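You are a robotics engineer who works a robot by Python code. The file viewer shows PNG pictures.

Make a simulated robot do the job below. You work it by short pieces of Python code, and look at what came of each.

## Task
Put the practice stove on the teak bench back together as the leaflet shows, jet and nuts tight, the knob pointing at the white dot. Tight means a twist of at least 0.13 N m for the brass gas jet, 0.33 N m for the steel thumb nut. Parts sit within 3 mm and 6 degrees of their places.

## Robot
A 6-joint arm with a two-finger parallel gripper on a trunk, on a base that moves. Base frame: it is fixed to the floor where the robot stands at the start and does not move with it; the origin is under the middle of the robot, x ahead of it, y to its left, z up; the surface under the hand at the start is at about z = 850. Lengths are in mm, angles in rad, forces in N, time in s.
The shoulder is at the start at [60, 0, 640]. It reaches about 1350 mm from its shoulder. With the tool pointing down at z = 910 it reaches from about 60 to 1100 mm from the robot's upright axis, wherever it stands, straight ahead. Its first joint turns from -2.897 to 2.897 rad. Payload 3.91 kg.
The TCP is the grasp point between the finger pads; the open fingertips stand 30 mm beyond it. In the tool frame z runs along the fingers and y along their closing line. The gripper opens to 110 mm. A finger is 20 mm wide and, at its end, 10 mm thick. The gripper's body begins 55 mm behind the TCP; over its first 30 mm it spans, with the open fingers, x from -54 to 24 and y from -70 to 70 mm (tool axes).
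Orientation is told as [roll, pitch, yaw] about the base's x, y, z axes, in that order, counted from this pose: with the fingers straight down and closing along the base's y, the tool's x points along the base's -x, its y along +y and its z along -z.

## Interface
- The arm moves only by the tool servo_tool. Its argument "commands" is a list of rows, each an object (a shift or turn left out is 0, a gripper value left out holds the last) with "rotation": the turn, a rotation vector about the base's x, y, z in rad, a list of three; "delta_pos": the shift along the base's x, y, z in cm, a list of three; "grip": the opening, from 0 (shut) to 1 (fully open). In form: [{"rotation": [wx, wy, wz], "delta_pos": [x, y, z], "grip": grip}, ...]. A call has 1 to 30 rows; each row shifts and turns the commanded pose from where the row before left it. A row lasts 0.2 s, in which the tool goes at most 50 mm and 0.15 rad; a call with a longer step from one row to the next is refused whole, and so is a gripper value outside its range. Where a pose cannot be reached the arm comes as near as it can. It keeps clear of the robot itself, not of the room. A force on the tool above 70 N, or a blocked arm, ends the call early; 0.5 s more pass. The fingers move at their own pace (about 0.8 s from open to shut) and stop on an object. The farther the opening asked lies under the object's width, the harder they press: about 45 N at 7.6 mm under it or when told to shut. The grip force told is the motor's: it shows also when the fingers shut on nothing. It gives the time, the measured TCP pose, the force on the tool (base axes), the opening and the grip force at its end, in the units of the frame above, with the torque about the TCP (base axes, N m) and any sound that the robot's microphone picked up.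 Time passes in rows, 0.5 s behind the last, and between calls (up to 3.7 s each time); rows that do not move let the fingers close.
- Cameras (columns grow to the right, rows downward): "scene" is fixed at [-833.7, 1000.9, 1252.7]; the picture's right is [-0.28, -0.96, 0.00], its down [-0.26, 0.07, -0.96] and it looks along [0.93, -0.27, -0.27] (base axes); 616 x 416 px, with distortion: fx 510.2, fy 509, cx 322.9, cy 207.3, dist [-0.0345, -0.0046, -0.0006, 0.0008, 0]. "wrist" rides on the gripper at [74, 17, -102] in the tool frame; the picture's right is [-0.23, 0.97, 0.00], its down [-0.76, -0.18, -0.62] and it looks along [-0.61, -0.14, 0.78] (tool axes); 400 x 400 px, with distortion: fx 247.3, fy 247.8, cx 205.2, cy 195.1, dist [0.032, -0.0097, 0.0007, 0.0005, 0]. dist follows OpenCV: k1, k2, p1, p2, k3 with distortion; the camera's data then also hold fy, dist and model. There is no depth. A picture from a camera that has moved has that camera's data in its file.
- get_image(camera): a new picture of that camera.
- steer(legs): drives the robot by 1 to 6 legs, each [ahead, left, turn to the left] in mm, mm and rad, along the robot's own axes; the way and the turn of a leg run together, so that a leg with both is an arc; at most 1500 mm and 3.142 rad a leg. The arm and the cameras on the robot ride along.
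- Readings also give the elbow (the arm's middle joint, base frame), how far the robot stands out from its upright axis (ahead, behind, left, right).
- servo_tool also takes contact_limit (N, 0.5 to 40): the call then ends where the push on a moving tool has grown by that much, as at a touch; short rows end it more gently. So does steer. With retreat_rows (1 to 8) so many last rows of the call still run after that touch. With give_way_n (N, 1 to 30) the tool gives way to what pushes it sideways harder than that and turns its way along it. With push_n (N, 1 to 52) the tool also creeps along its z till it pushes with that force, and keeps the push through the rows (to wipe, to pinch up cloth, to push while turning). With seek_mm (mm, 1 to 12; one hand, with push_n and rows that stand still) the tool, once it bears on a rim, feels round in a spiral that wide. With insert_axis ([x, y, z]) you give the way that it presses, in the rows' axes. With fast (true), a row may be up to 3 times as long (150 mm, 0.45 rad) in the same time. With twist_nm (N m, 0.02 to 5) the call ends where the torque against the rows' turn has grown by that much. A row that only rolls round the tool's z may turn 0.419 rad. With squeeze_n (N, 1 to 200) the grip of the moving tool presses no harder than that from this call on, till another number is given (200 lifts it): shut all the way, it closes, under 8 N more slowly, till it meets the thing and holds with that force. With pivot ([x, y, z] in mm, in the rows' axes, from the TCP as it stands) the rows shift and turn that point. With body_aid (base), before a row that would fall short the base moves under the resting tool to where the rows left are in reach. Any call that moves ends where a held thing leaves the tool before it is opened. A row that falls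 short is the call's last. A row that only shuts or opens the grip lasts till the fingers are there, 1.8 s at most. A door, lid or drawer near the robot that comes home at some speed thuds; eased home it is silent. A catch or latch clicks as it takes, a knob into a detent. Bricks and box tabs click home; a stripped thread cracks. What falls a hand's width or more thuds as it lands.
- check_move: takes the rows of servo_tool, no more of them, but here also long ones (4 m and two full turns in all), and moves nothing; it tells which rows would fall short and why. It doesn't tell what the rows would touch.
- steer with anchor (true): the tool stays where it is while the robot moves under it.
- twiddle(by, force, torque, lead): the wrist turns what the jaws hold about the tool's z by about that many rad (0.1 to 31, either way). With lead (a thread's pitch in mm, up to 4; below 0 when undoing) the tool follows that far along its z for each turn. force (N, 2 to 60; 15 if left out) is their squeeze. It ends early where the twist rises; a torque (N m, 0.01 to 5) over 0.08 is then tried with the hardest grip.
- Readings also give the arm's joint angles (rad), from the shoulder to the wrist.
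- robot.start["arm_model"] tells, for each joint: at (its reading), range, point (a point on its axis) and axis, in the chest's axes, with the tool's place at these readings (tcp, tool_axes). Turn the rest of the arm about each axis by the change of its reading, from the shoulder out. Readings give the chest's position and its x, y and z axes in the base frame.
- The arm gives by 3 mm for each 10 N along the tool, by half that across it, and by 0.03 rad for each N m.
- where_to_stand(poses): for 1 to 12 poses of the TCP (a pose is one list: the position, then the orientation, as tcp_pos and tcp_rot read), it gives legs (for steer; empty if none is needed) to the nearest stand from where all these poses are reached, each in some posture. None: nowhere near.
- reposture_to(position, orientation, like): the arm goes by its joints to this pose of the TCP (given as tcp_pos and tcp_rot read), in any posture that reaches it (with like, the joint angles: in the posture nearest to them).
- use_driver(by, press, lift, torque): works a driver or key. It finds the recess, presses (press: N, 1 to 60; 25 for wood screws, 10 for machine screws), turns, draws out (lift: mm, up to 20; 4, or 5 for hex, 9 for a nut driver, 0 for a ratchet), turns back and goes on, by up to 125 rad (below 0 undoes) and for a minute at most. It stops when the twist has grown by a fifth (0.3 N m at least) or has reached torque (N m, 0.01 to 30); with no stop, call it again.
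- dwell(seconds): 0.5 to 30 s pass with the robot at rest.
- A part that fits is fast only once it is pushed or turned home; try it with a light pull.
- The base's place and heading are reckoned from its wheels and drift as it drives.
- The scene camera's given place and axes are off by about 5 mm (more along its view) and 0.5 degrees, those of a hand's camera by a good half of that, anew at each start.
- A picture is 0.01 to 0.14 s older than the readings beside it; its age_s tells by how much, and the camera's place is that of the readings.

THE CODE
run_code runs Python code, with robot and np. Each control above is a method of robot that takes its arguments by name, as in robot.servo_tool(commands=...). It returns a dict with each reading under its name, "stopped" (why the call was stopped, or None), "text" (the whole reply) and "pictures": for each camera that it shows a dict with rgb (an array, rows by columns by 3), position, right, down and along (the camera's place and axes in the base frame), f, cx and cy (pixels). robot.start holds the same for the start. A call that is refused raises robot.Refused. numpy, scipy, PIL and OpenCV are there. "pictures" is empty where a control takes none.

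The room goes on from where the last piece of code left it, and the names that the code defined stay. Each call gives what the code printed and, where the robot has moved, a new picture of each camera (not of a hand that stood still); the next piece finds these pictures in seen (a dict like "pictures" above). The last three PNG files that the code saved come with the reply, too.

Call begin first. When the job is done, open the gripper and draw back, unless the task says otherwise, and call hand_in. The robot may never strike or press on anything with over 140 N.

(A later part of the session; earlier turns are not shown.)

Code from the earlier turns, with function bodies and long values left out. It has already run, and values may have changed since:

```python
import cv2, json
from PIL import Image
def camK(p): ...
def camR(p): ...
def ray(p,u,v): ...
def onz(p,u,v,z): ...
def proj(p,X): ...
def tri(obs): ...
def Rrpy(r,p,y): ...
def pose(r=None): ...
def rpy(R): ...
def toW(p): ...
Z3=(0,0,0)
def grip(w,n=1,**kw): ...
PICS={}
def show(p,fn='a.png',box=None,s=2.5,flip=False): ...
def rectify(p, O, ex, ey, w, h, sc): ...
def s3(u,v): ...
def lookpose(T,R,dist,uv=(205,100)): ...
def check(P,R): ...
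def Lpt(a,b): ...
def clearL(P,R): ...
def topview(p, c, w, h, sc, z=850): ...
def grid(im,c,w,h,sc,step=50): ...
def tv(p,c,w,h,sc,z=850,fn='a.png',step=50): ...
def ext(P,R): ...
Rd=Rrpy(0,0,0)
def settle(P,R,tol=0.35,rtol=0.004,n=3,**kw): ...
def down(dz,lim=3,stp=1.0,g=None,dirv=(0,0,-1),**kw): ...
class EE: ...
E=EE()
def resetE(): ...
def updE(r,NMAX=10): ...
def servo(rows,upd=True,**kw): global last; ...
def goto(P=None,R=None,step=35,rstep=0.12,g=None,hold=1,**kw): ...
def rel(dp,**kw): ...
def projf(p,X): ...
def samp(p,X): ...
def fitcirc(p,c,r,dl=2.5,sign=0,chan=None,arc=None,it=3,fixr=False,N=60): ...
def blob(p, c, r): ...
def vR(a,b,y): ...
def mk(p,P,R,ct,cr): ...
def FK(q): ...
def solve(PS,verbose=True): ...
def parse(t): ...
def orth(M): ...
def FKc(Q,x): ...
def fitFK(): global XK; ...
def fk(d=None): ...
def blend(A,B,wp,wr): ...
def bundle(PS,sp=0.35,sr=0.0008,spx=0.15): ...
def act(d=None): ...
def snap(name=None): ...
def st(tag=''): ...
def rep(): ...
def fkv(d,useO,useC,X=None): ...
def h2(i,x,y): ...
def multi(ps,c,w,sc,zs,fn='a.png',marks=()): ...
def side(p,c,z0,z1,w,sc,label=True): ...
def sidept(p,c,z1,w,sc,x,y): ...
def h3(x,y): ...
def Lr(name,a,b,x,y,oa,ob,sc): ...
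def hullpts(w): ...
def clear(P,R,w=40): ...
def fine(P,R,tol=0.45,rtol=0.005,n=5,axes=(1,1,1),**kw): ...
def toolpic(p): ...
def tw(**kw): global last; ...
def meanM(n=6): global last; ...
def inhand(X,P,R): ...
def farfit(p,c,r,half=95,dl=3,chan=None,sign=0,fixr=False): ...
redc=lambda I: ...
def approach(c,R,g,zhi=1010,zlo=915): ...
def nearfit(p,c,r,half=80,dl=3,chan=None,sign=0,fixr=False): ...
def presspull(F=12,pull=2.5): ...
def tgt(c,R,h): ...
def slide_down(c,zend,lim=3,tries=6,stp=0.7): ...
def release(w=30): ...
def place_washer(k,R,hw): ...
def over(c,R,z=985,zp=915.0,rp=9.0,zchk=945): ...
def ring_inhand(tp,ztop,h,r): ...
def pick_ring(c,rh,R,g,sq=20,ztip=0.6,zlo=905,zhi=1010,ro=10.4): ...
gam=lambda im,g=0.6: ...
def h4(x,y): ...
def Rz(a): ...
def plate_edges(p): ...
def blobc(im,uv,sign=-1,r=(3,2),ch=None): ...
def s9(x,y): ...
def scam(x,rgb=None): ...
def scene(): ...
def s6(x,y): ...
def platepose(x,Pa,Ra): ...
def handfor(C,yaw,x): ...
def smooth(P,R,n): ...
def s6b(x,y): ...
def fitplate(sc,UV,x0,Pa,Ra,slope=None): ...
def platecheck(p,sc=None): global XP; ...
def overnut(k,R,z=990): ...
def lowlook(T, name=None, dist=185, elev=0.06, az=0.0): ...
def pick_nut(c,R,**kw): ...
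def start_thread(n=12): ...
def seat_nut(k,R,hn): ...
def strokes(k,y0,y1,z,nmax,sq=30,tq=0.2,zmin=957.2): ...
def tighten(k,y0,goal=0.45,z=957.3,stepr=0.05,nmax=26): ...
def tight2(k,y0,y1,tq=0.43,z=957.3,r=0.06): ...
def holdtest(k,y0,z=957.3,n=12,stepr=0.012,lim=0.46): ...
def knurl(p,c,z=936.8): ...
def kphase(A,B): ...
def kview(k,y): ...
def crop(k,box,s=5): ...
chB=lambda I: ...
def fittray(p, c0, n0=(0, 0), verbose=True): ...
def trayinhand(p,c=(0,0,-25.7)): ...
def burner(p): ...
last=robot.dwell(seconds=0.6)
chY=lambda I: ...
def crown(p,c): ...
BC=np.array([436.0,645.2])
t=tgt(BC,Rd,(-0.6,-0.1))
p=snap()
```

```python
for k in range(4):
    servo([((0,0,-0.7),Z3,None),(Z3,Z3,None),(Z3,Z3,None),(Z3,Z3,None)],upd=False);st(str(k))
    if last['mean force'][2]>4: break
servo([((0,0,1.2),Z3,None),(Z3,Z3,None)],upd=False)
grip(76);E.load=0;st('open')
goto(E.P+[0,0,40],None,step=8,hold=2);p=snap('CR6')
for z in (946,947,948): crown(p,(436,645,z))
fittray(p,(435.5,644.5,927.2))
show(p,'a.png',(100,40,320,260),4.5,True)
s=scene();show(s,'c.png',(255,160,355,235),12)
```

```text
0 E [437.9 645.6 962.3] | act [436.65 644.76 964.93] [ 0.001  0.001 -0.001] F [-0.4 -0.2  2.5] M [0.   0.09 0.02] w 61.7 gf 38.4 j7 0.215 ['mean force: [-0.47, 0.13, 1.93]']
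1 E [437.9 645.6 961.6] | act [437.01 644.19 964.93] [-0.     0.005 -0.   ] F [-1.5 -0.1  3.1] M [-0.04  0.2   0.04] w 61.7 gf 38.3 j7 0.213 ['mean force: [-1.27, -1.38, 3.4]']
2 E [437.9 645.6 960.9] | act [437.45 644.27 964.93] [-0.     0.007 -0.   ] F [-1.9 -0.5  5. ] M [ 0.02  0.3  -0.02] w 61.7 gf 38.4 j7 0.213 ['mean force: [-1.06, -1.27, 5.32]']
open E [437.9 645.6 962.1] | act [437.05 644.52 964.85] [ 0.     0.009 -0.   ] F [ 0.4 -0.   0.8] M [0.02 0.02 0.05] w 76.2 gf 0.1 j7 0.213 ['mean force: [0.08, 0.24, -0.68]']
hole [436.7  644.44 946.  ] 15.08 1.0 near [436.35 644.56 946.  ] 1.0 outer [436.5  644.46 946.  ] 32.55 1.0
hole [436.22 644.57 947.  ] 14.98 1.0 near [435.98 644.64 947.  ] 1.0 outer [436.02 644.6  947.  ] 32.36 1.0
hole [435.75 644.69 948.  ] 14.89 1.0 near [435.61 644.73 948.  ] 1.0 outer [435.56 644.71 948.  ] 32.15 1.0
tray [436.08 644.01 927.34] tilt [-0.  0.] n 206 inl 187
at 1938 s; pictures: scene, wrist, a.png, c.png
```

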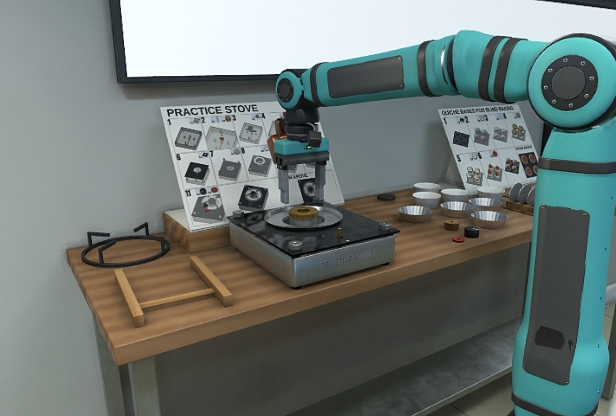

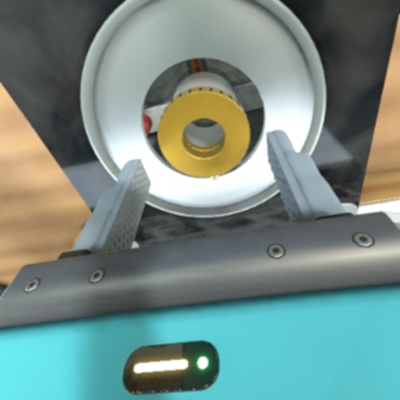

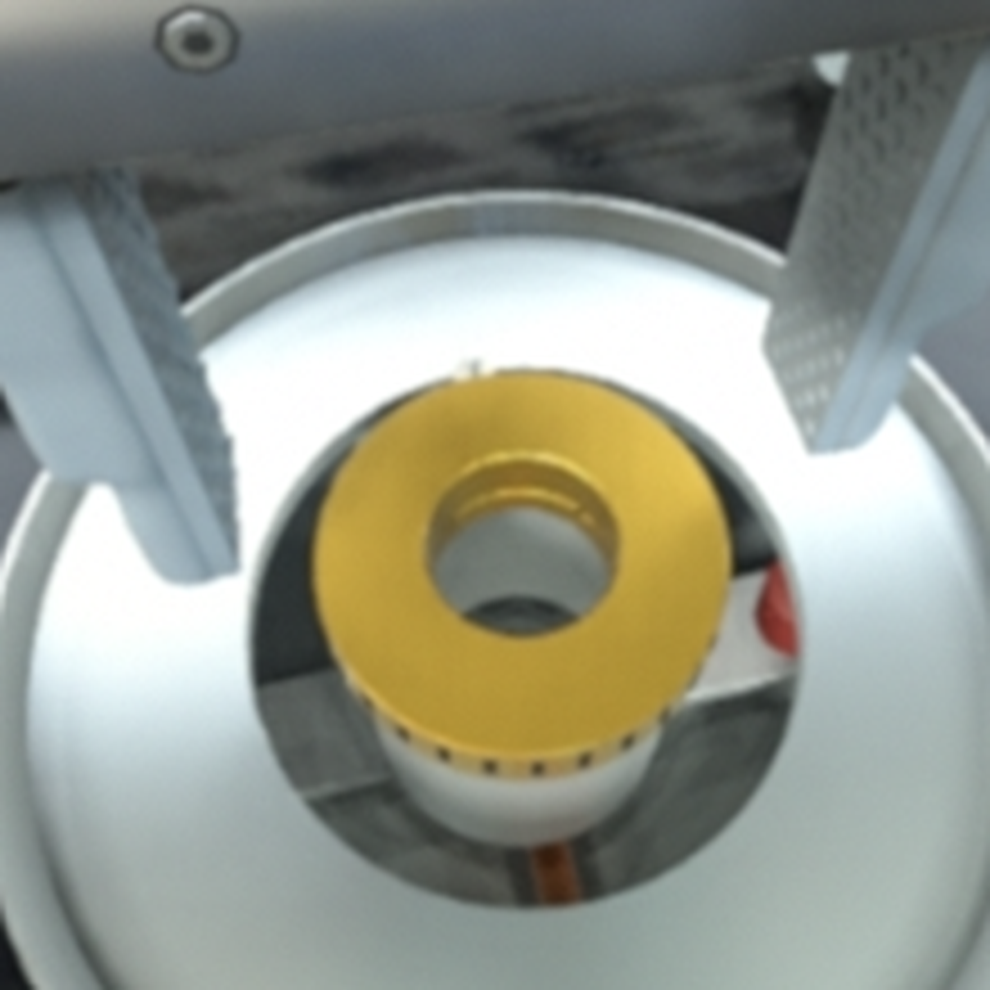

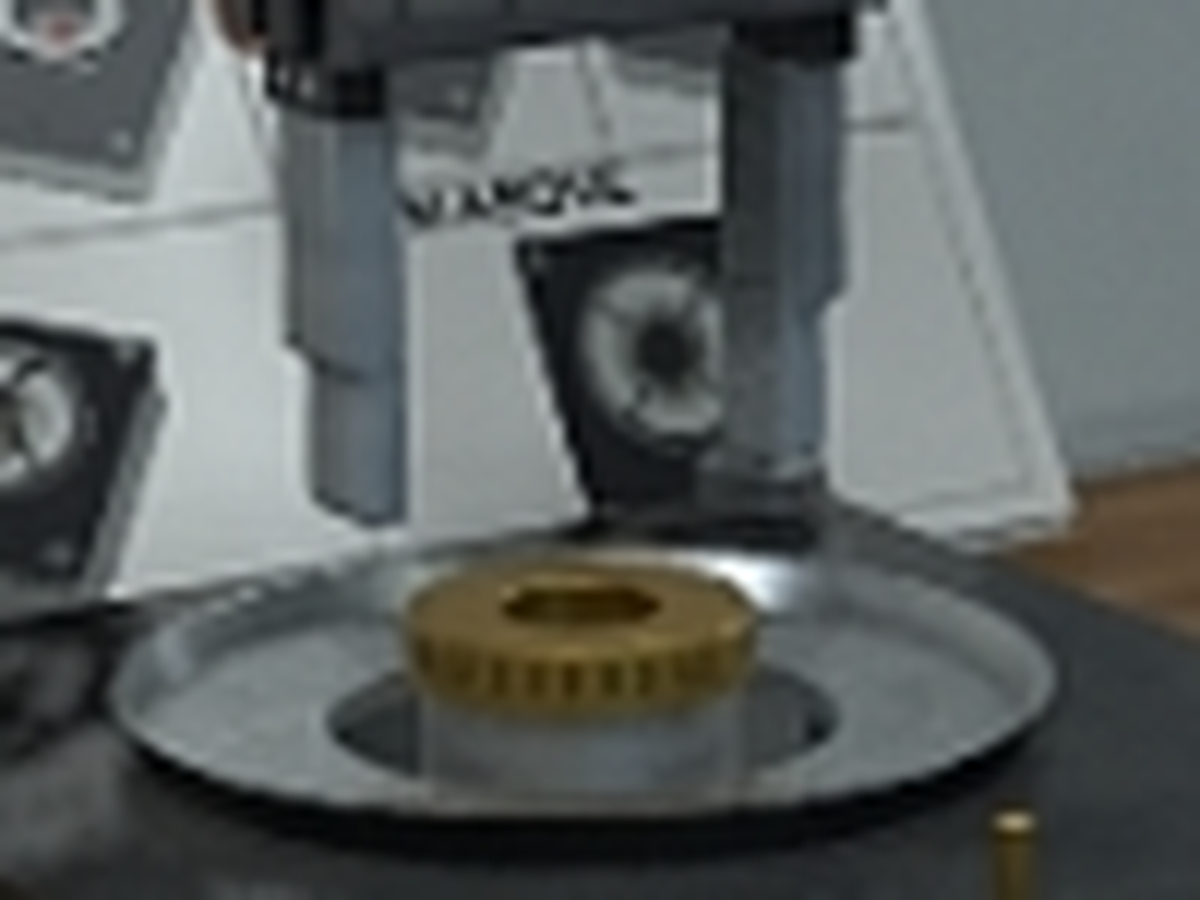

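```python
CRC=np.array([435.8,644.7,948.0])
goto((420,600,1030),Rd,g=85);goto((480,260,1030),Rd)
Rq=Rrpy(0,-0.5,0)
for P in[(600,188,990),(660,188,930),(688,188,882)]: print(P,clear(P,Rq,75),ext(P,Rq))
print(check((600,188,990),Rq))
goto((600,188,990),Rq,hold=3);p=snap('CP1');st()
goto((660,188,935),Rq,hold=3,step=20);p2=snap('CP2');st()
Image.fromarray(np.hstack([gam(cv2.resize(q['rgb'][::-1,::-1],None,fx=2.3,fy=2.3,interpolation=cv2.INTER_CUBIC)) for q in(p,p2)])).save('a.png')
multi([PICS['T3'],p,p2],(698,186),100,6,[858],'b.png',(29,))
```

```text
(600, 188, 990) {'leaf': 999.0, 'wall': 105.1, 'bodyz': 1026.8} (array([ 457.,  118., 1027.]), array([ 653.,  258., 1157.]))
(660, 188, 930) {'leaf': 999.0, 'wall': 45.1, 'bodyz': 966.8} (array([517., 118., 967.]), array([ 713.,  258., 1097.]))
(688, 188, 882) {'leaf': 999.0, 'wall': 17.1, 'bodyz': 918.8} (array([545., 118., 919.]), array([ 741.,  258., 1049.]))
every row is in reach
 E [600.1 187.9 990.2] | act [599.32 187.06 991.3 ] [-0.005 -0.5   -0.004] F [ 0.7  0.2 -0.6] M [-0.01 -0.01  0.02] w 85.1 gf 0.0 j7 -0.616 ['mean force: [1.12, -0.17, -0.11]']
 E [660.  188.  934.9] | act [658.76 188.33 936.06] [-0.005 -0.499  0.005] F [ 0.3  0.1 -0.2] M [ 0.01 -0.    0.05] w 85.1 gf 0.1 j7 -0.602 ['mean force: [0.21, 0.09, -0.33]']
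at 1946 s; pictures: scene, wrist, a.png, b.png
```

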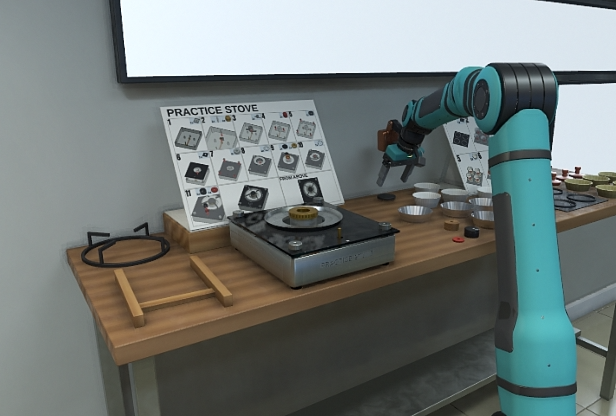

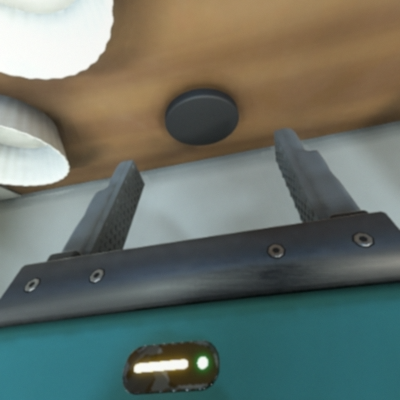

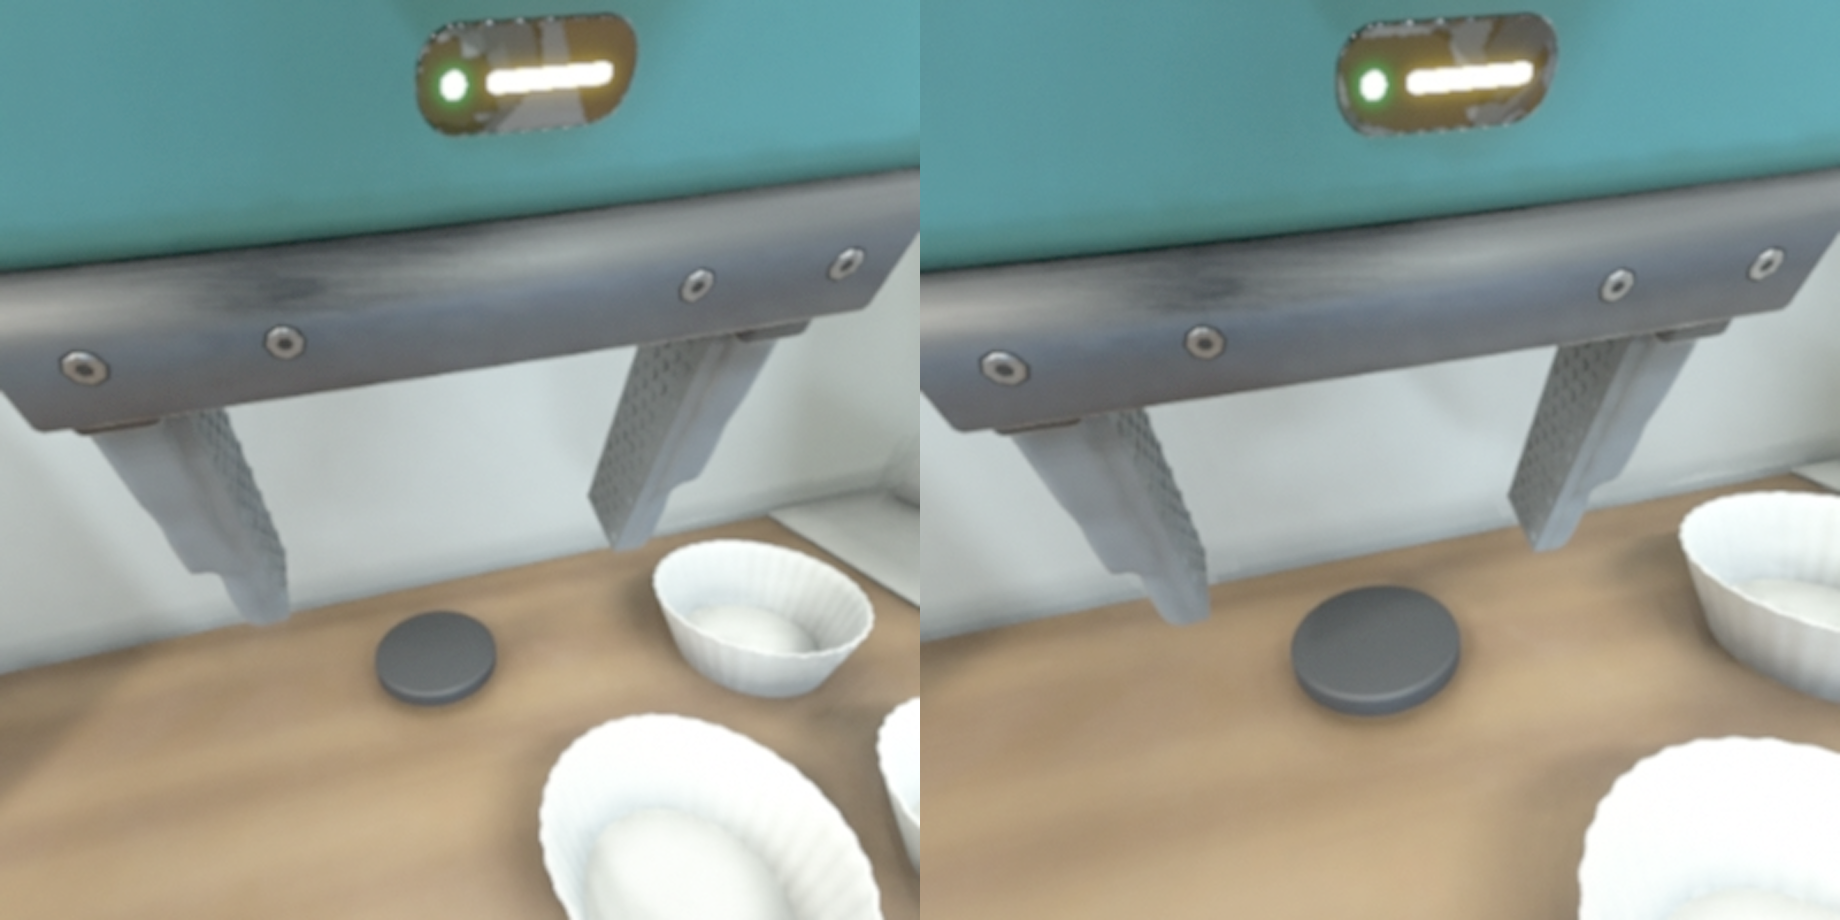

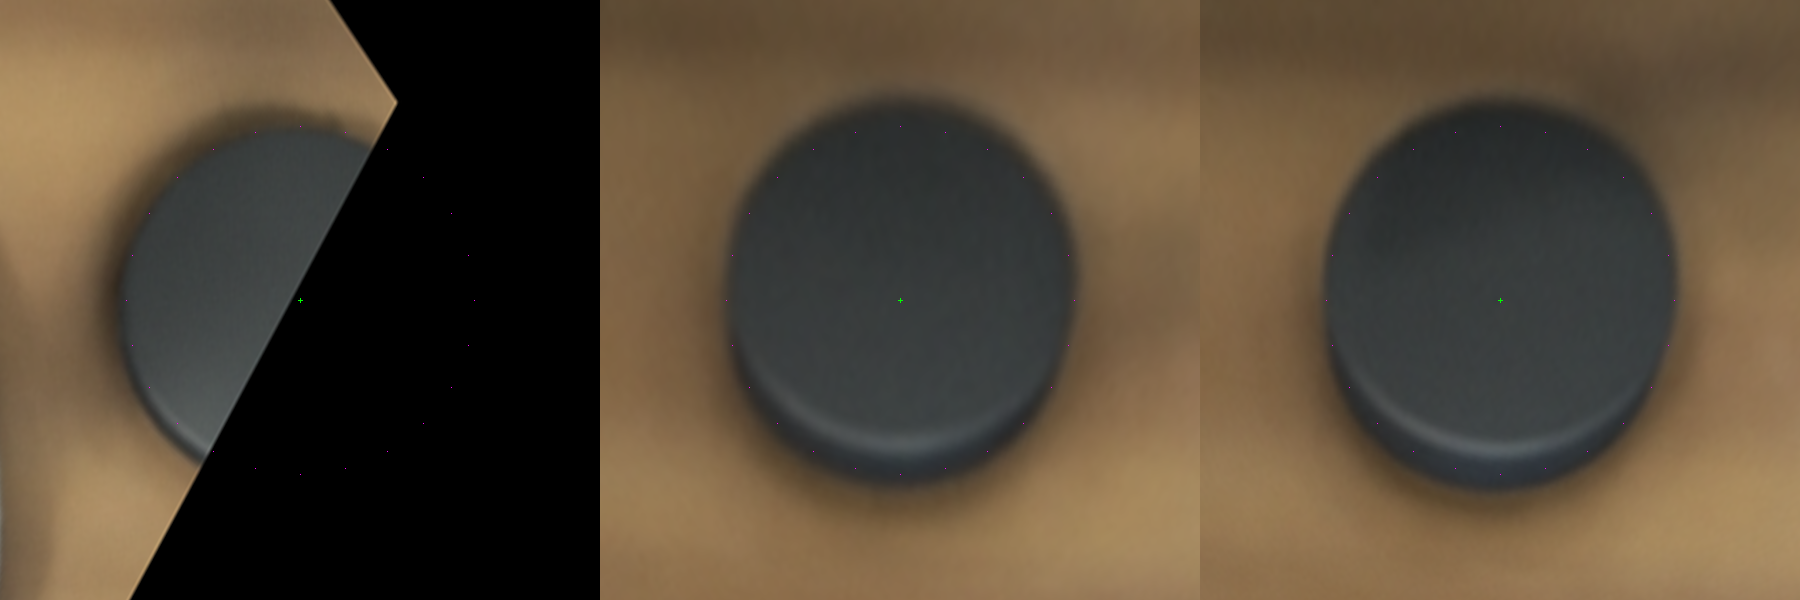

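```python
chR=lambda I:I[...,0]-I[...,2]*0.5
for z in (858,860,862,864):
    a=fitcirc(PICS['T3'],(697,186.5,z),29,dl=4,chan=chR,sign=1,arc=[(-15,130)],fixr=True)
    o=[farfit(q,(702-(z-858)*1.1,186,z),29,half=95,dl=4,chan=chR,sign=1) for q in(p,p2)]
    print(z,a['c'].round(1),round(a['inl'],2),[(f['c'][:2].round(1),round(f['r'],1),round(f['inl'],2)) for f in o])
for z in (850,852,854,856):
    o=[nearfit(q,(695+(858-z)*1.1,186,z),28.5,half=70,dl=4,chan=chR,sign=1,fixr=True) for q in(p,p2)]
    print('bottom',z,[(f['c'][:2].round(1),round(f['inl'],2)) for f in o])
tv(p,(640,150),260,260,3.5,z=880,fn='a.png',step=20)
```

```text
858 [697.4 188.  858. ] 0.54 [(array([702.4, 185.7]), np.float64(29.3), np.float64(0.97)), (array([701.9, 185.8]), np.float64(29.6), np.float64(0.97))]
860 [696.5 188.1 860. ] 0.58 [(array([700.1, 186. ]), np.float64(28.9), np.float64(0.97)), (array([699.4, 186.1]), np.float64(29.1), np.float64(0.97))]
862 [695.5 188.1 862. ] 0.71 [(array([697.8, 186.2]), np.float64(28.6), np.float64(0.97)), (array([697.1, 186.5]), np.float64(28.7), np.float64(0.97))]
864 [697.6 190.  864. ] 0.54 [(array([695.5, 186.5]), np.float64(28.3), np.float64(0.97)), (array([694.6, 186.8]), np.float64(28.2), np.float64(0.97))]
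bottom 850 [(array([702.9, 186.1]), np.float64(0.68)), (array([701.9, 185.8]), np.float64(0.68))]
bottom 852 [(array([700.9, 186.1]), np.float64(0.82)), (array([700. , 186.2]), np.float64(0.79))]
bottom 854 [(array([699. , 186.3]), np.float64(0.89)), (array([698.2, 186.5]), np.float64(0.96))]
bottom 856 [(array([697. , 186.4]), np.float64(0.96)), (array([696.4, 186.7]), np.float64(1.0))]
at 1946 s; pictures: a.png
```

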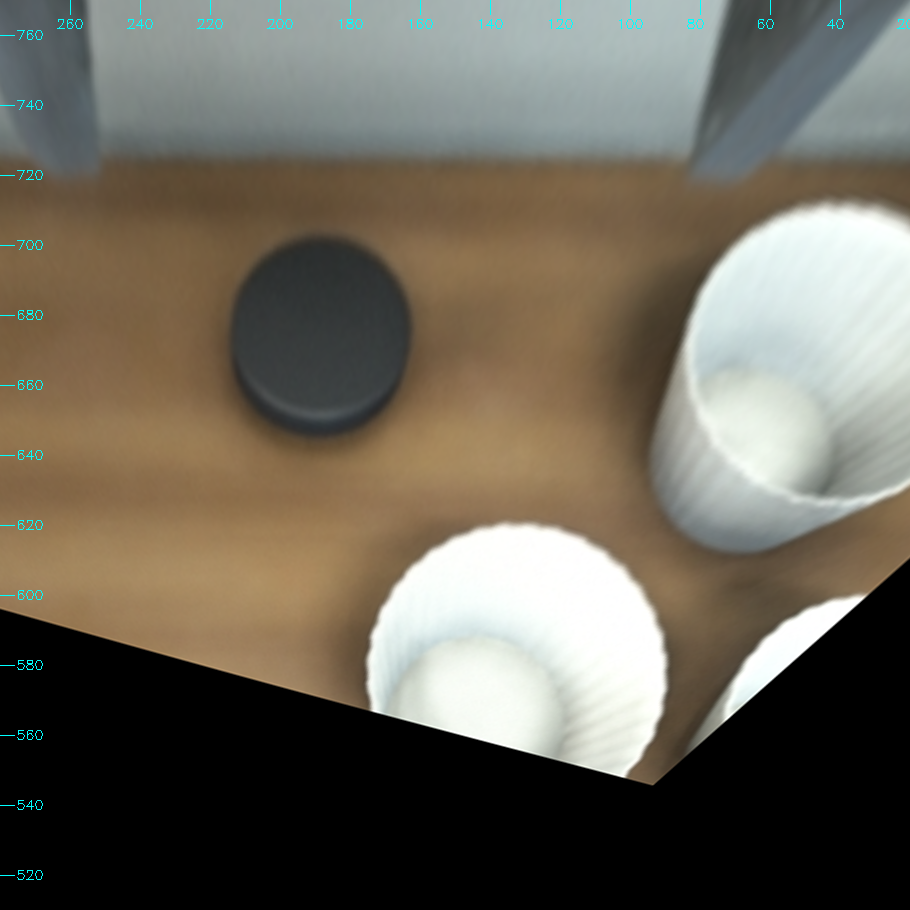

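```python
T=np.array([686.0,186.7,882.6])
goto((680,186.7,905),Rq,g=72,step=10,hold=2,contact_limit=4);print(fine((T[0],T[1],902),Rq,axes=(1,1,0.3)));st()
p=snap('CP3');f=farfit(p,(696,186.7,863),28.5,half=80,dl=3,chan=chR,sign=1,fixr=True);g=nearfit(p,(696,186.7,856),28.5,half=70,dl=3,chan=chR,sign=1,fixr=True);print(f['c'],f['inl'],g['c'],g['inl'])
down(17,lim=3,stp=1.0);st();assert not last['stopped']
print(fine(T+[0,0,0.5],Rq,tol=0.8,n=3));st()
p=snap('CP4');show(gam(p['rgb']),'a.png',(100,40,320,260),4.5,True)
```

```text
[0.04 0.22 1.61]
 E [687.5 186.8 902.5] | act [686.04 186.92 903.61] [-0.001 -0.499  0.005] F [-0.3 -0.4  0.3] M [-0.02  0.02  0.04] w 72.2 gf 0.1 j7 -0.604 []
[695.647 187.189 863.   ] 1.0 [696.177 187.12  856.   ] 1.0
 E [687.5 186.9 885.6] | act [686.09 187.67 887.31] [-0.001 -0.5    0.005] F [-0.6  0.1  0.6] M [ 0.02  0.   -0.02] w 72.2 gf 0.1 j7 -0.614 []
[-0.59 -0.26 -0.06]
 E [687.4 185.9 881.4] | act [685.41 186.44 883.04] [-0.    -0.5    0.003] F [-0.1  0.3  0.2] M [-0.   -0.01 -0.02] w 72.2 gf 0.0 j7 -0.618 []
at 1956 s; pictures: scene, wrist, a.png
```

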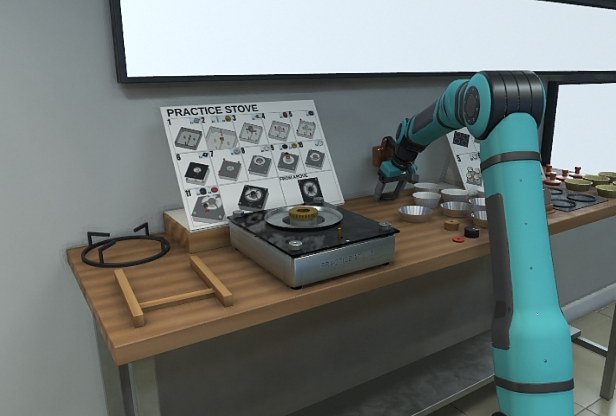

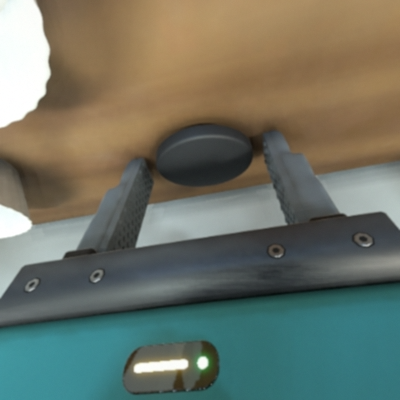

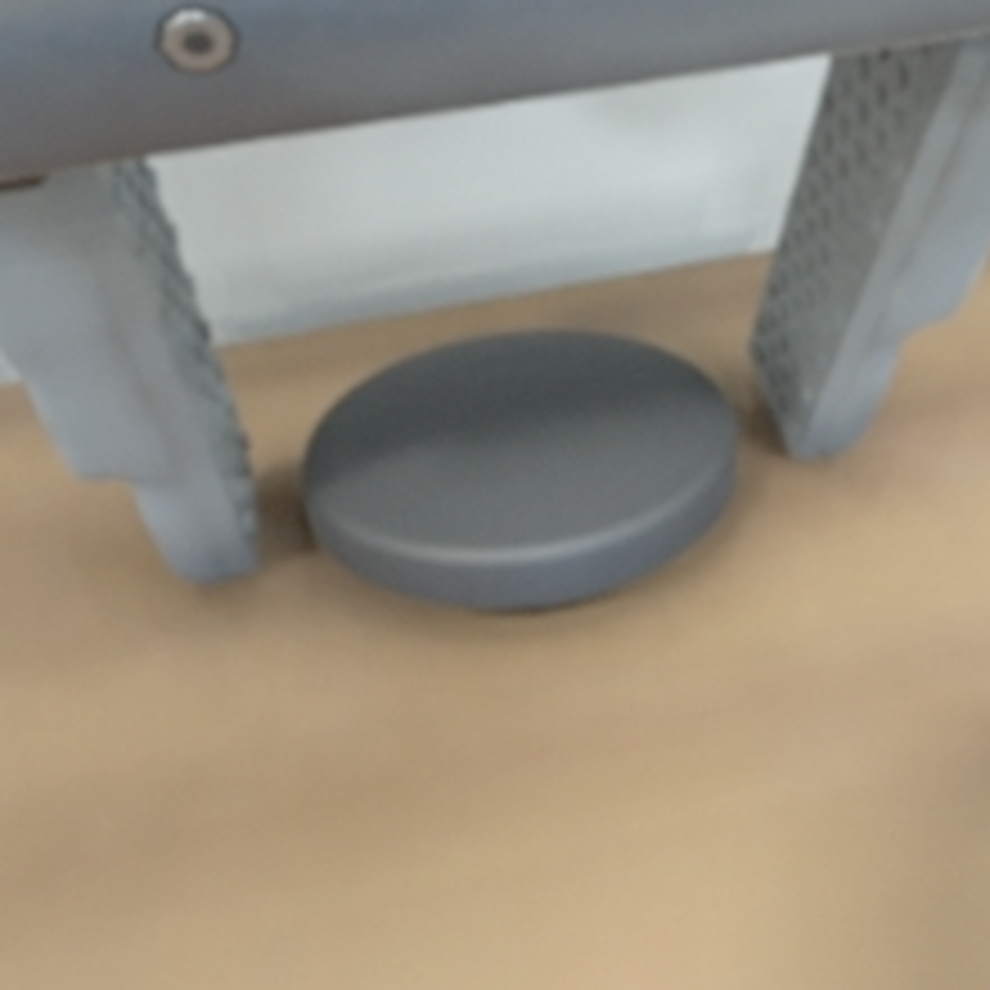

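```python
grip(0,squeeze_n=25);st('grip');E.load=1.2
smooth(E.P+[0,0,15],E.R,6);st('lift');pa=snap('CP5')
smooth((660,300,900),Rq,12);smooth((600,320,893),Rq,8);st()
pb=snap('CP6')
down(13,lim=3,stp=0.7);st('set');E.load=0
Image.fromarray(np.hstack([gam(cv2.resize(q['rgb'][40:260,100:320][::-1,::-1],None,fx=4,fy=4,interpolation=cv2.INTER_CUBIC)) for q in(pa,pb)])).save('a.png')
```

```text
grip E [687.4 185.9 881.4] | act [685.91 186.9  882.47] [-0.001 -0.501 -0.004] F [ 0.  -0.2 -0.5] M [-0.01  0.01  0.  ] w 56.3 gf 21.7 j7 -0.609 ['mean force: [0.2, -0.06, 0.31]']
lift E [687.4 186.  896.4] | act [686.37 186.64 897.8 ] [-0.002 -0.501 -0.004] F [-0.5 -0.7 -0.6] M [0.   0.01 0.  ] w 56.3 gf 21.7 j7 -0.599 ['mean force: [-0.05, 0.1, -0.96]']
 E [600. 320. 893.] | act [600.06 320.81 893.14] [-0.001 -0.501 -0.004] F [-0.6  0.5 -1. ] M [0.03 0.01 0.04] w 56.3 gf 21.8 j7 -0.461 ['mean force: [0.29, -0.16, -1.05]']
set E [600.  320.  881.6] | act [598.73 320.55 882.44] [-0.001 -0.5   -0.003] F [ 0.   0.3 -0.8] M [-0.02  0.01  0.01] w 56.3 gf 22.0 j7 -0.469 ["stopped in row 19: the force on the tool changed by as much as was asked; the commanded pose now lies on the row's line, as far along as the tool got"]
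at 1968 s; pictures: scene, wrist, a.png
```

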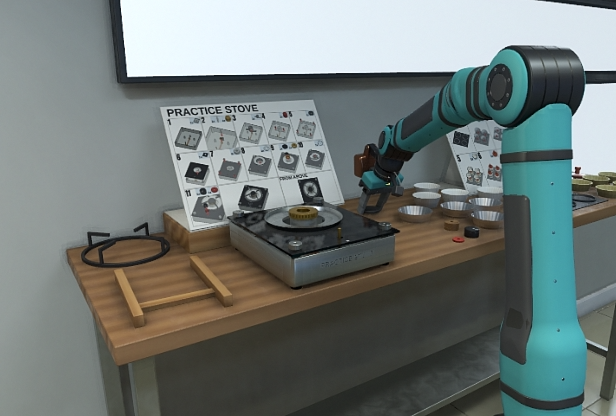

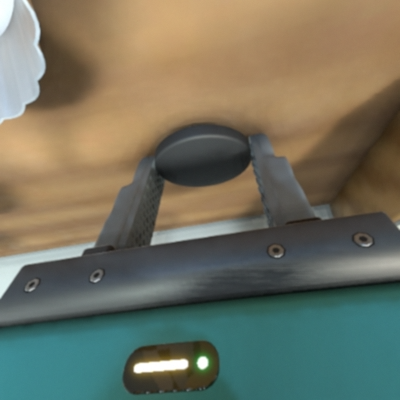

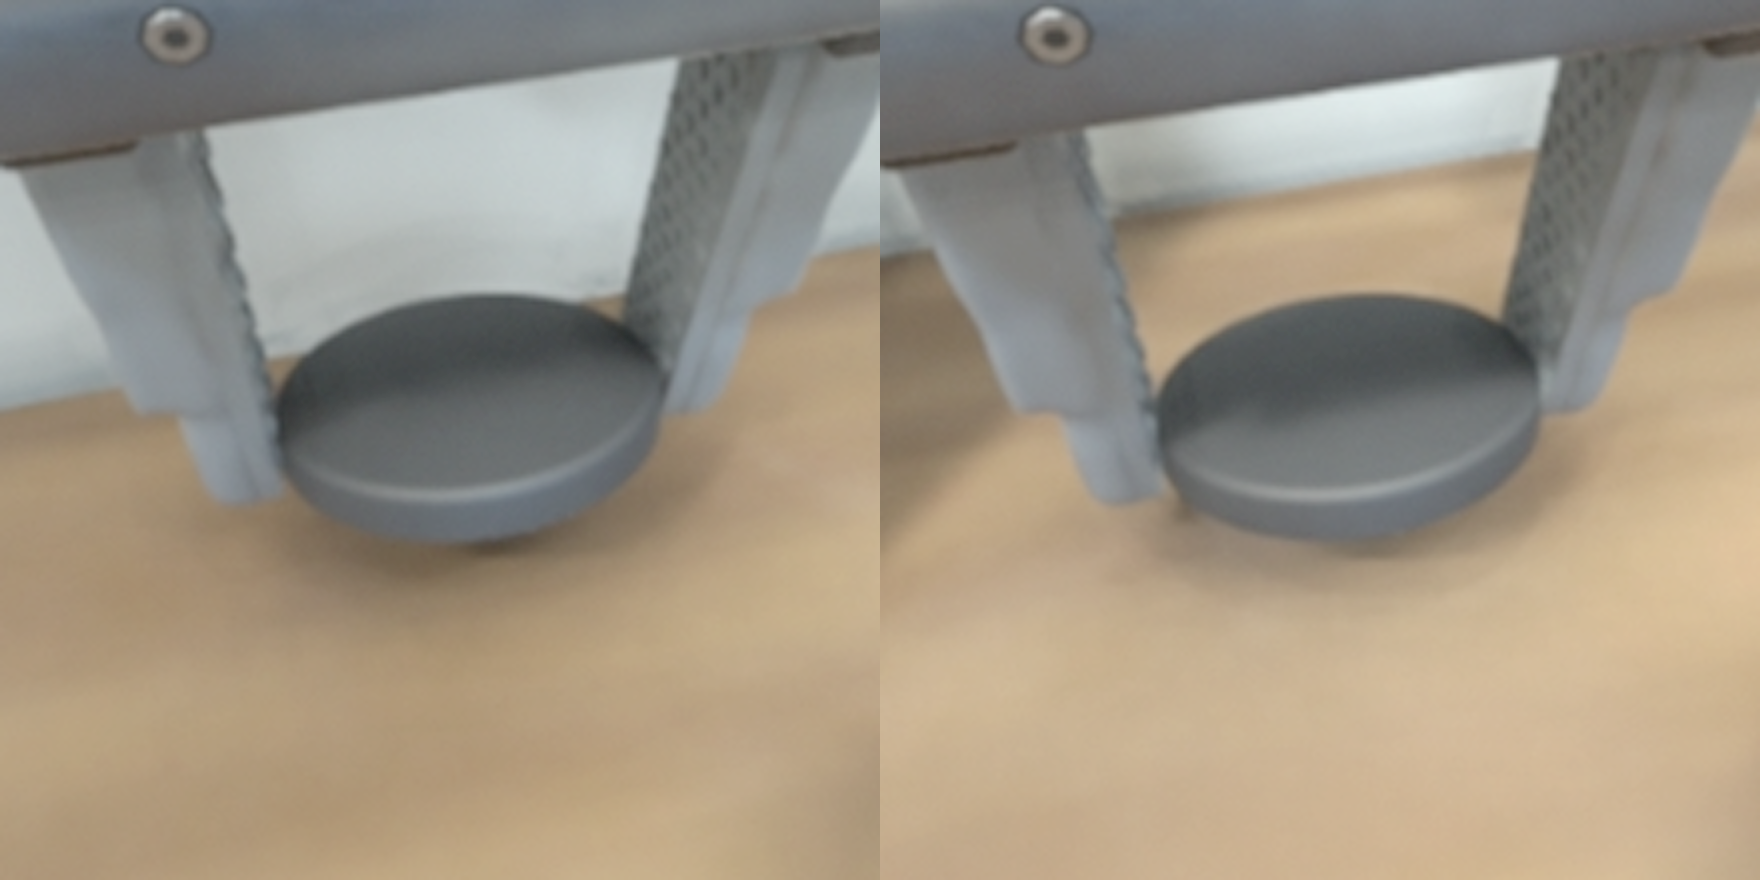

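```python
grip(72);rel((0,0,45),step=12)
goto((609,320.5,935),Rd,hold=2);print(fine((609,320.5,925),Rd,axes=(1,1,0.3)));p=snap('CP7')
def cap(p,c,zt,th=7):
    f=farfit(p,(c[0],c[1],zt),28.5,half=80,dl=3,chan=chR,sign=1,fixr=True);g=nearfit(p,(c[0],c[1],zt-th),28.5,half=70,dl=3,chan=chR,sign=1,fixr=True);print('cap far',f['c'].round(2),round(f['inl'],2),'near',g['c'].round(2),round(g['inl'],2));return (f['c']+g['c'])[:2]/2
c=cap(p,(609,320.5),863)
goto((c[0],c[1],900),Rd,step=6,contact_limit=4);print(fine((c[0],c[1],898),Rd,axes=(1,1,0.3)));p=snap('CP8');c=cap(p,c,863)
show(gam(p['rgb']),'a.png',(100,40,320,260),4.5,True)
```

```text
[-0.36 -0.13  2.66]
cap far [608.35 321.12 863.  ] 0.97 near [608.73 321.09 856.  ] 1.0
[-0.69 -0.19  0.78]
cap far [607.61 320.29 863.  ] 0.97 near [608.   320.23 856.  ] 1.0
at 1979 s; pictures: scene, wrist, a.png
```

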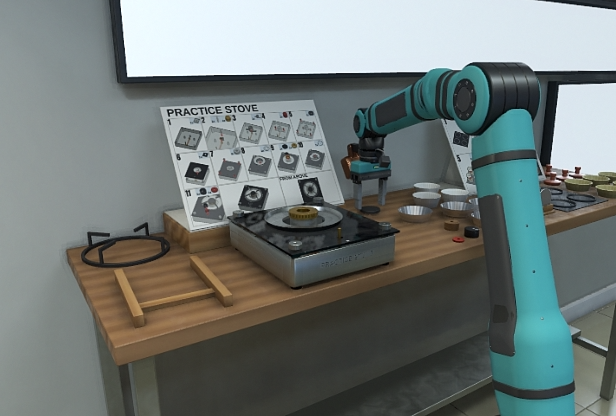

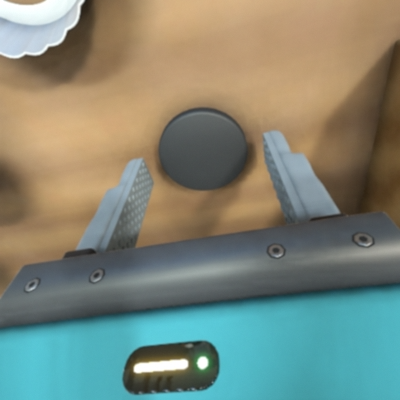

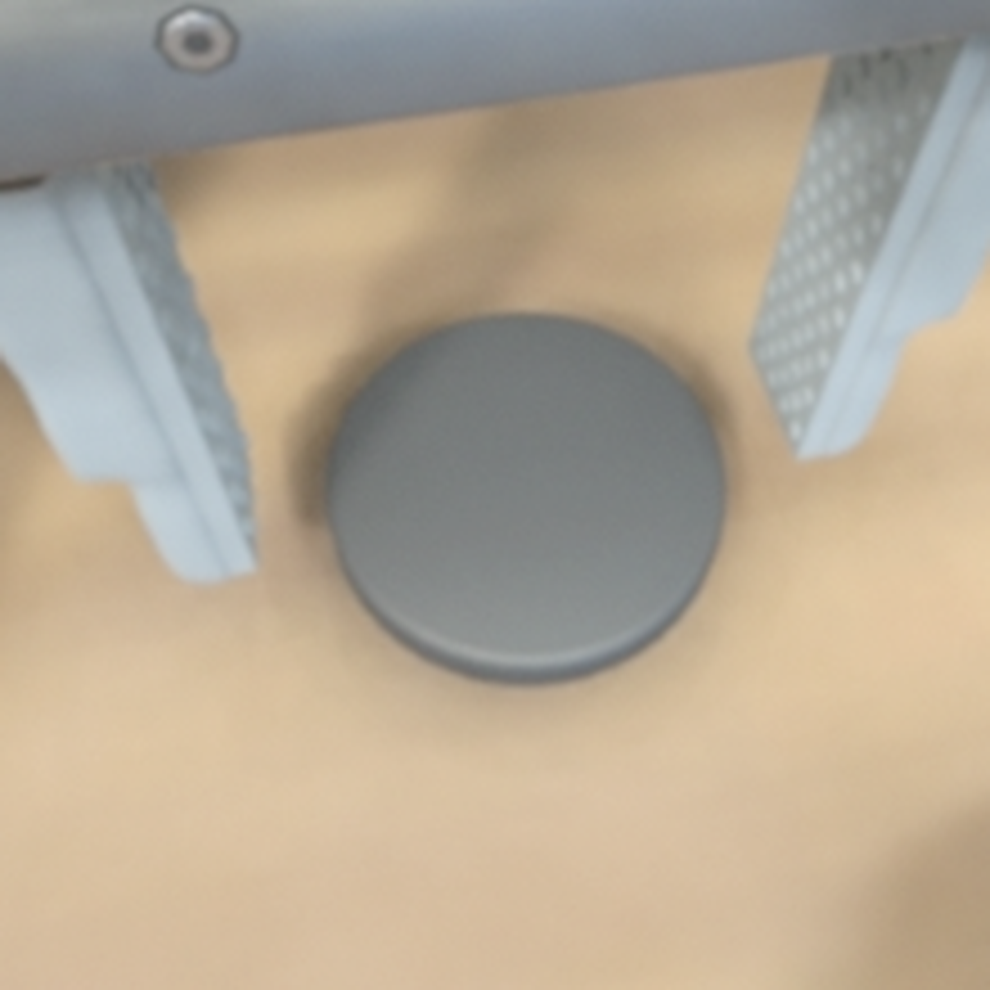

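```python
c=np.array([608.0,320.4])
down(10,lim=3,stp=1.0);print(fine((c[0],c[1],886.6),Rd,tol=0.6,n=4));st()
grip(0,squeeze_n=25);st('grip');zg=act()[0][2];E.load=1.0
smooth(E.P+[0,0,15],E.R,6);st('lift');p=snap('CP9');hc=cap(toolpic(p),(0,0),863-zg);print(hc,863-zg)
assert 54<last['width']<58 and np.abs(hc).max()<2
smooth((480,330,1010),Rd,16);smooth((436,644.7,1010),Rd,18);st();p=snap('CP10');hc=cap(toolpic(p),(0,0),863-zg);print(hc)
fittray(p,(435.5,644.5,927.2))
show(gam(p['rgb']),'a.png',(100,40,320,260),4.5,True)
s=scene();show(s,'c.png',(255,160,355,235),12)
```

```text
[-0.45  0.86  0.96]
 E [608.6 320.9 887. ] | act [607.55 321.26 887.56] [-0.002 -0.     0.   ] F [-0.2  0.6  1.5] M [-0.   -0.01 -0.01] w 72.4 gf 0.1 j7 -0.284 []
grip E [608.6 320.9 887. ] | act [607.46 320.23 887.52] [-0.003 -0.002  0.   ] F [0.  0.4 0.7] M [0.06 0.09 0.01] w 56.2 gf 21.3 j7 -0.286 ['mean force: [0.05, 0.05, 0.25]']
lift E [608.6 321.  901.8] | act [606.91 320.61 901.72] [-0.002 -0.001  0.   ] F [-0.6 -0.6 -1.2] M [-0.07  0.01 -0.03] w 56.2 gf 21.6 j7 -0.286 ['mean force: [-0.19, 0.03, -1.06]']
cap far [  0.46   0.21 -24.52] 1.0 near [  0.63   0.23 -31.52] 1.0
[0.548 0.216] -24.51620942600698
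 E [ 435.9  644.7 1009.9] | act [ 434.73  643.49 1009.65] [-0.002 -0.001  0.001] F [ 0.6  0.9 -0.8] M [ 0.02 -0.01 -0.02] w 56.2 gf 21.5 j7 0.211 ['mean force: [0.07, -0.08, -1.25]']
cap far [  0.21   0.25 -24.52] 1.0 near [  0.63   0.26 -31.52] 0.93
[0.421 0.258]
tray [435.28 644.07 927.96] tilt [-0. -0.] n 166 inl 148
at 1996 s; pictures: scene, wrist, a.png, c.png
```

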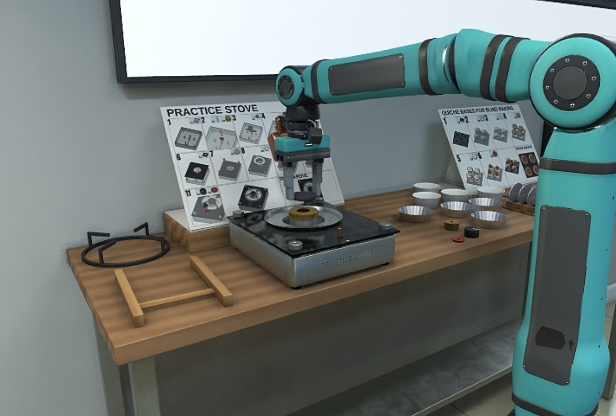

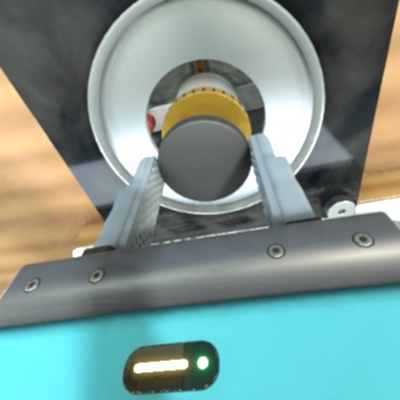

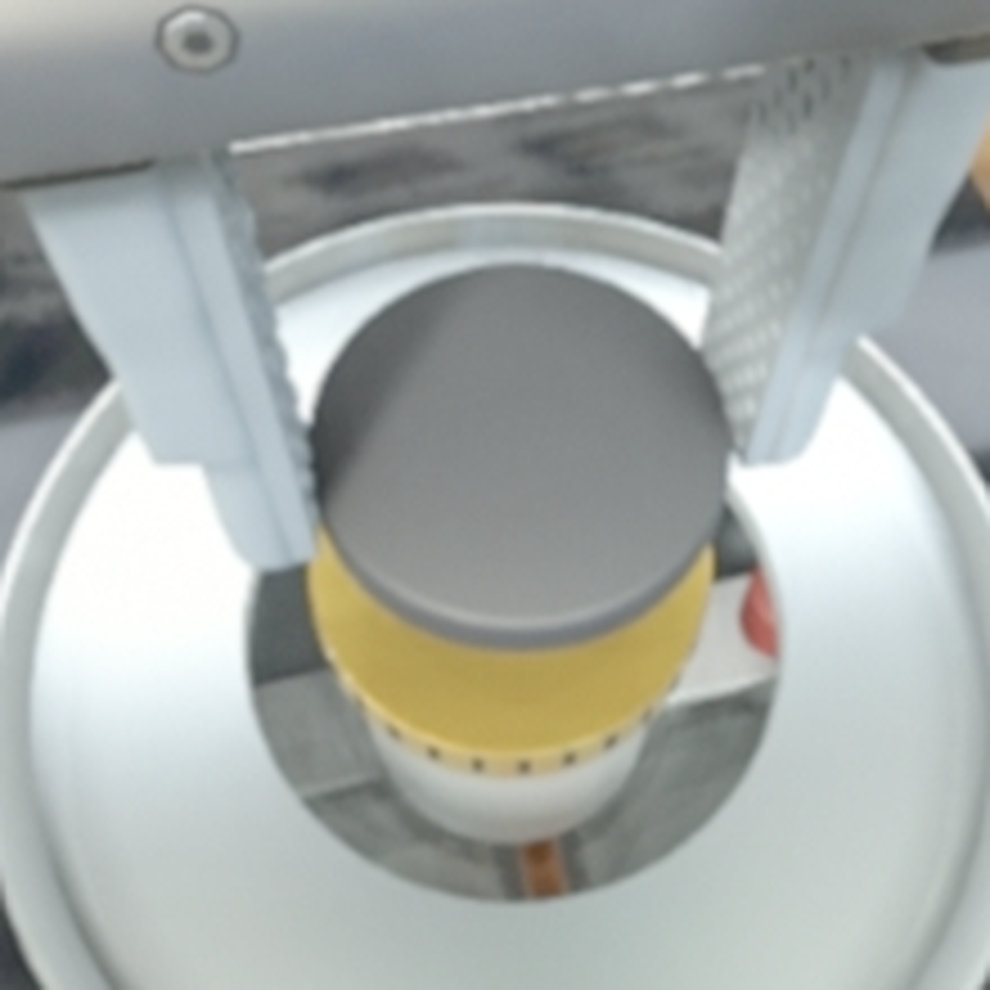

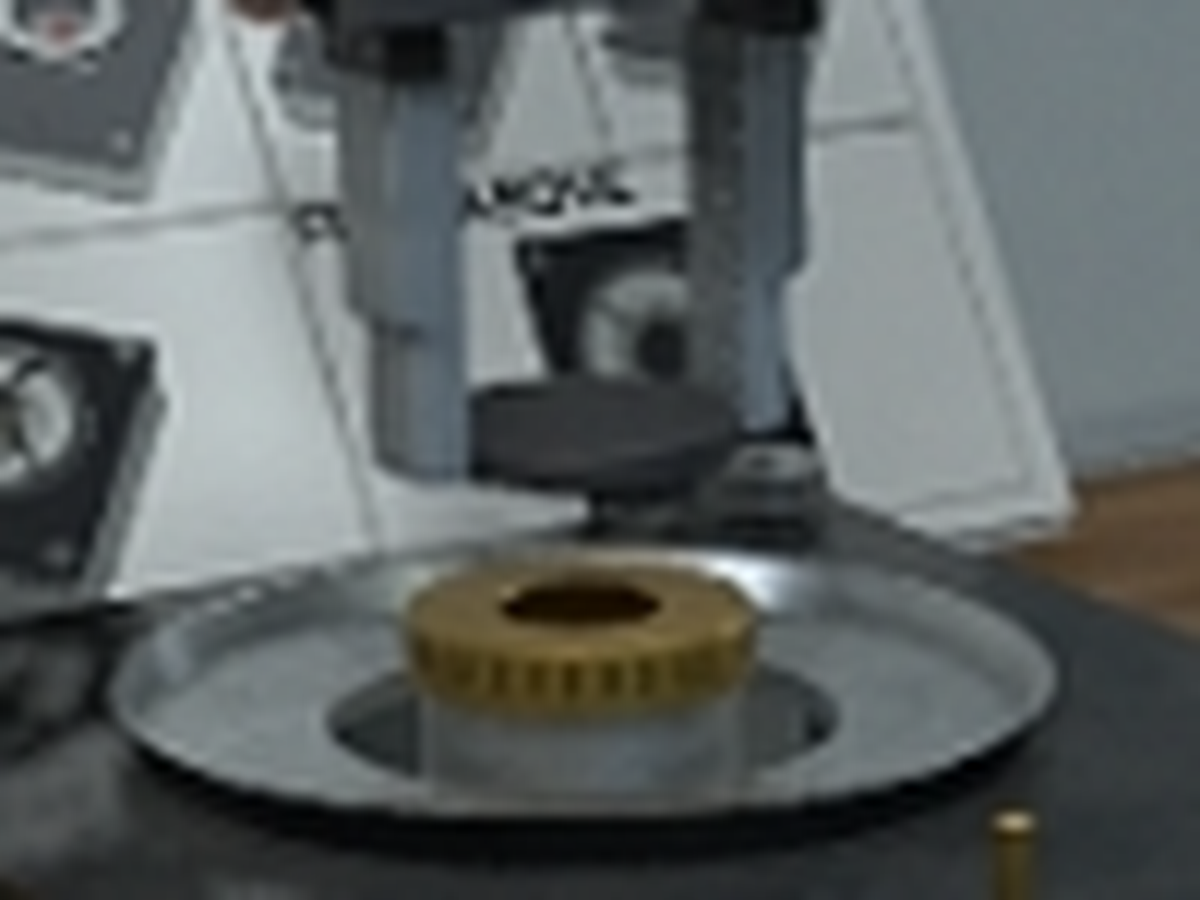

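```python
t=tgt((436.2,644.6),Rd,hc)
smooth((t[0]+1,t[1]+0.5,992),Rd,8);print(fine((t[0],t[1],989),Rd,axes=(1,1,0.3)));st()
down(13,lim=3,stp=0.5,upd=False);st('seat')
def feel(n=4,F=2.0,dz=0.6):
    global last
    for k in range(n):
        servo([((0,0,-dz),Z3,None),(Z3,Z3,None),(Z3,Z3,None),(Z3,Z3,None)],upd=False);st(str(k))
        if last['mean force'][2]>F: break
    Fm,Mm=meanM(6);print('F',Fm,'M',Mm);return Fm,Mm
feel();
```

```text
[ 0.   -0.57  0.97]
 E [436.7 645.5 990.4] | act [435.78 643.78 989.97] [ 0.004 -0.001  0.   ] F [-0.3  0.5 -1.4] M [ 0.01 -0.01  0.01] w 56.2 gf 21.1 j7 0.209 []
seat E [436.7 645.5 980.4] | act [434.63 643.61 980.86] [0.002 0.    0.002] F [-0.2 -0.2  0.9] M [ 0.02 -0.03 -0.01] w 56.2 gf 21.5 j7 0.209 ["stopped in row 20: the force on the tool changed by as much as was asked; the commanded pose now lies on the row's line, as far along as the tool got"]
0 E [436.7 645.5 979.8] | act [434.63 643.61 980.86] [0.002 0.    0.002] F [-0.4 -0.3  0.1] M [ 0.   -0.02  0.01] w 56.2 gf 21.3 j7 0.209 ['mean force: [-0.09, -0.22, 0.63]']
1 E [436.7 645.5 979.2] | act [434.63 643.61 980.86] [0.002 0.    0.002] F [-0.6  0.   0.1] M [-0.03 -0.01 -0.02] w 56.2 gf 21.5 j7 0.209 ['mean force: [-0.45, -0.18, 0.3]']
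2 E [436.7 645.5 978.6] | act [434.63 643.61 980.86] [0.002 0.    0.002] F [-0.1 -0.9  0.5] M [ 0.01 -0.03 -0.05] w 56.2 gf 21.7 j7 0.209 ['mean force: [0.01, -0.07, 0.5]']
3 E [436.7 645.5 978. ] | act [434.8  643.44 980.86] [ 0.001 -0.002  0.001] F [1.7 0.7 3.4] M [-0.   -0.04  0.02] w 56.1 gf 20.8 j7 0.211 ['mean force: [0.93, 0.37, 2.96]']
F [1.1 0.1 3. ] M [-0.    -0.058 -0.013]
at 2012 s; pictures: scene, wrist
```

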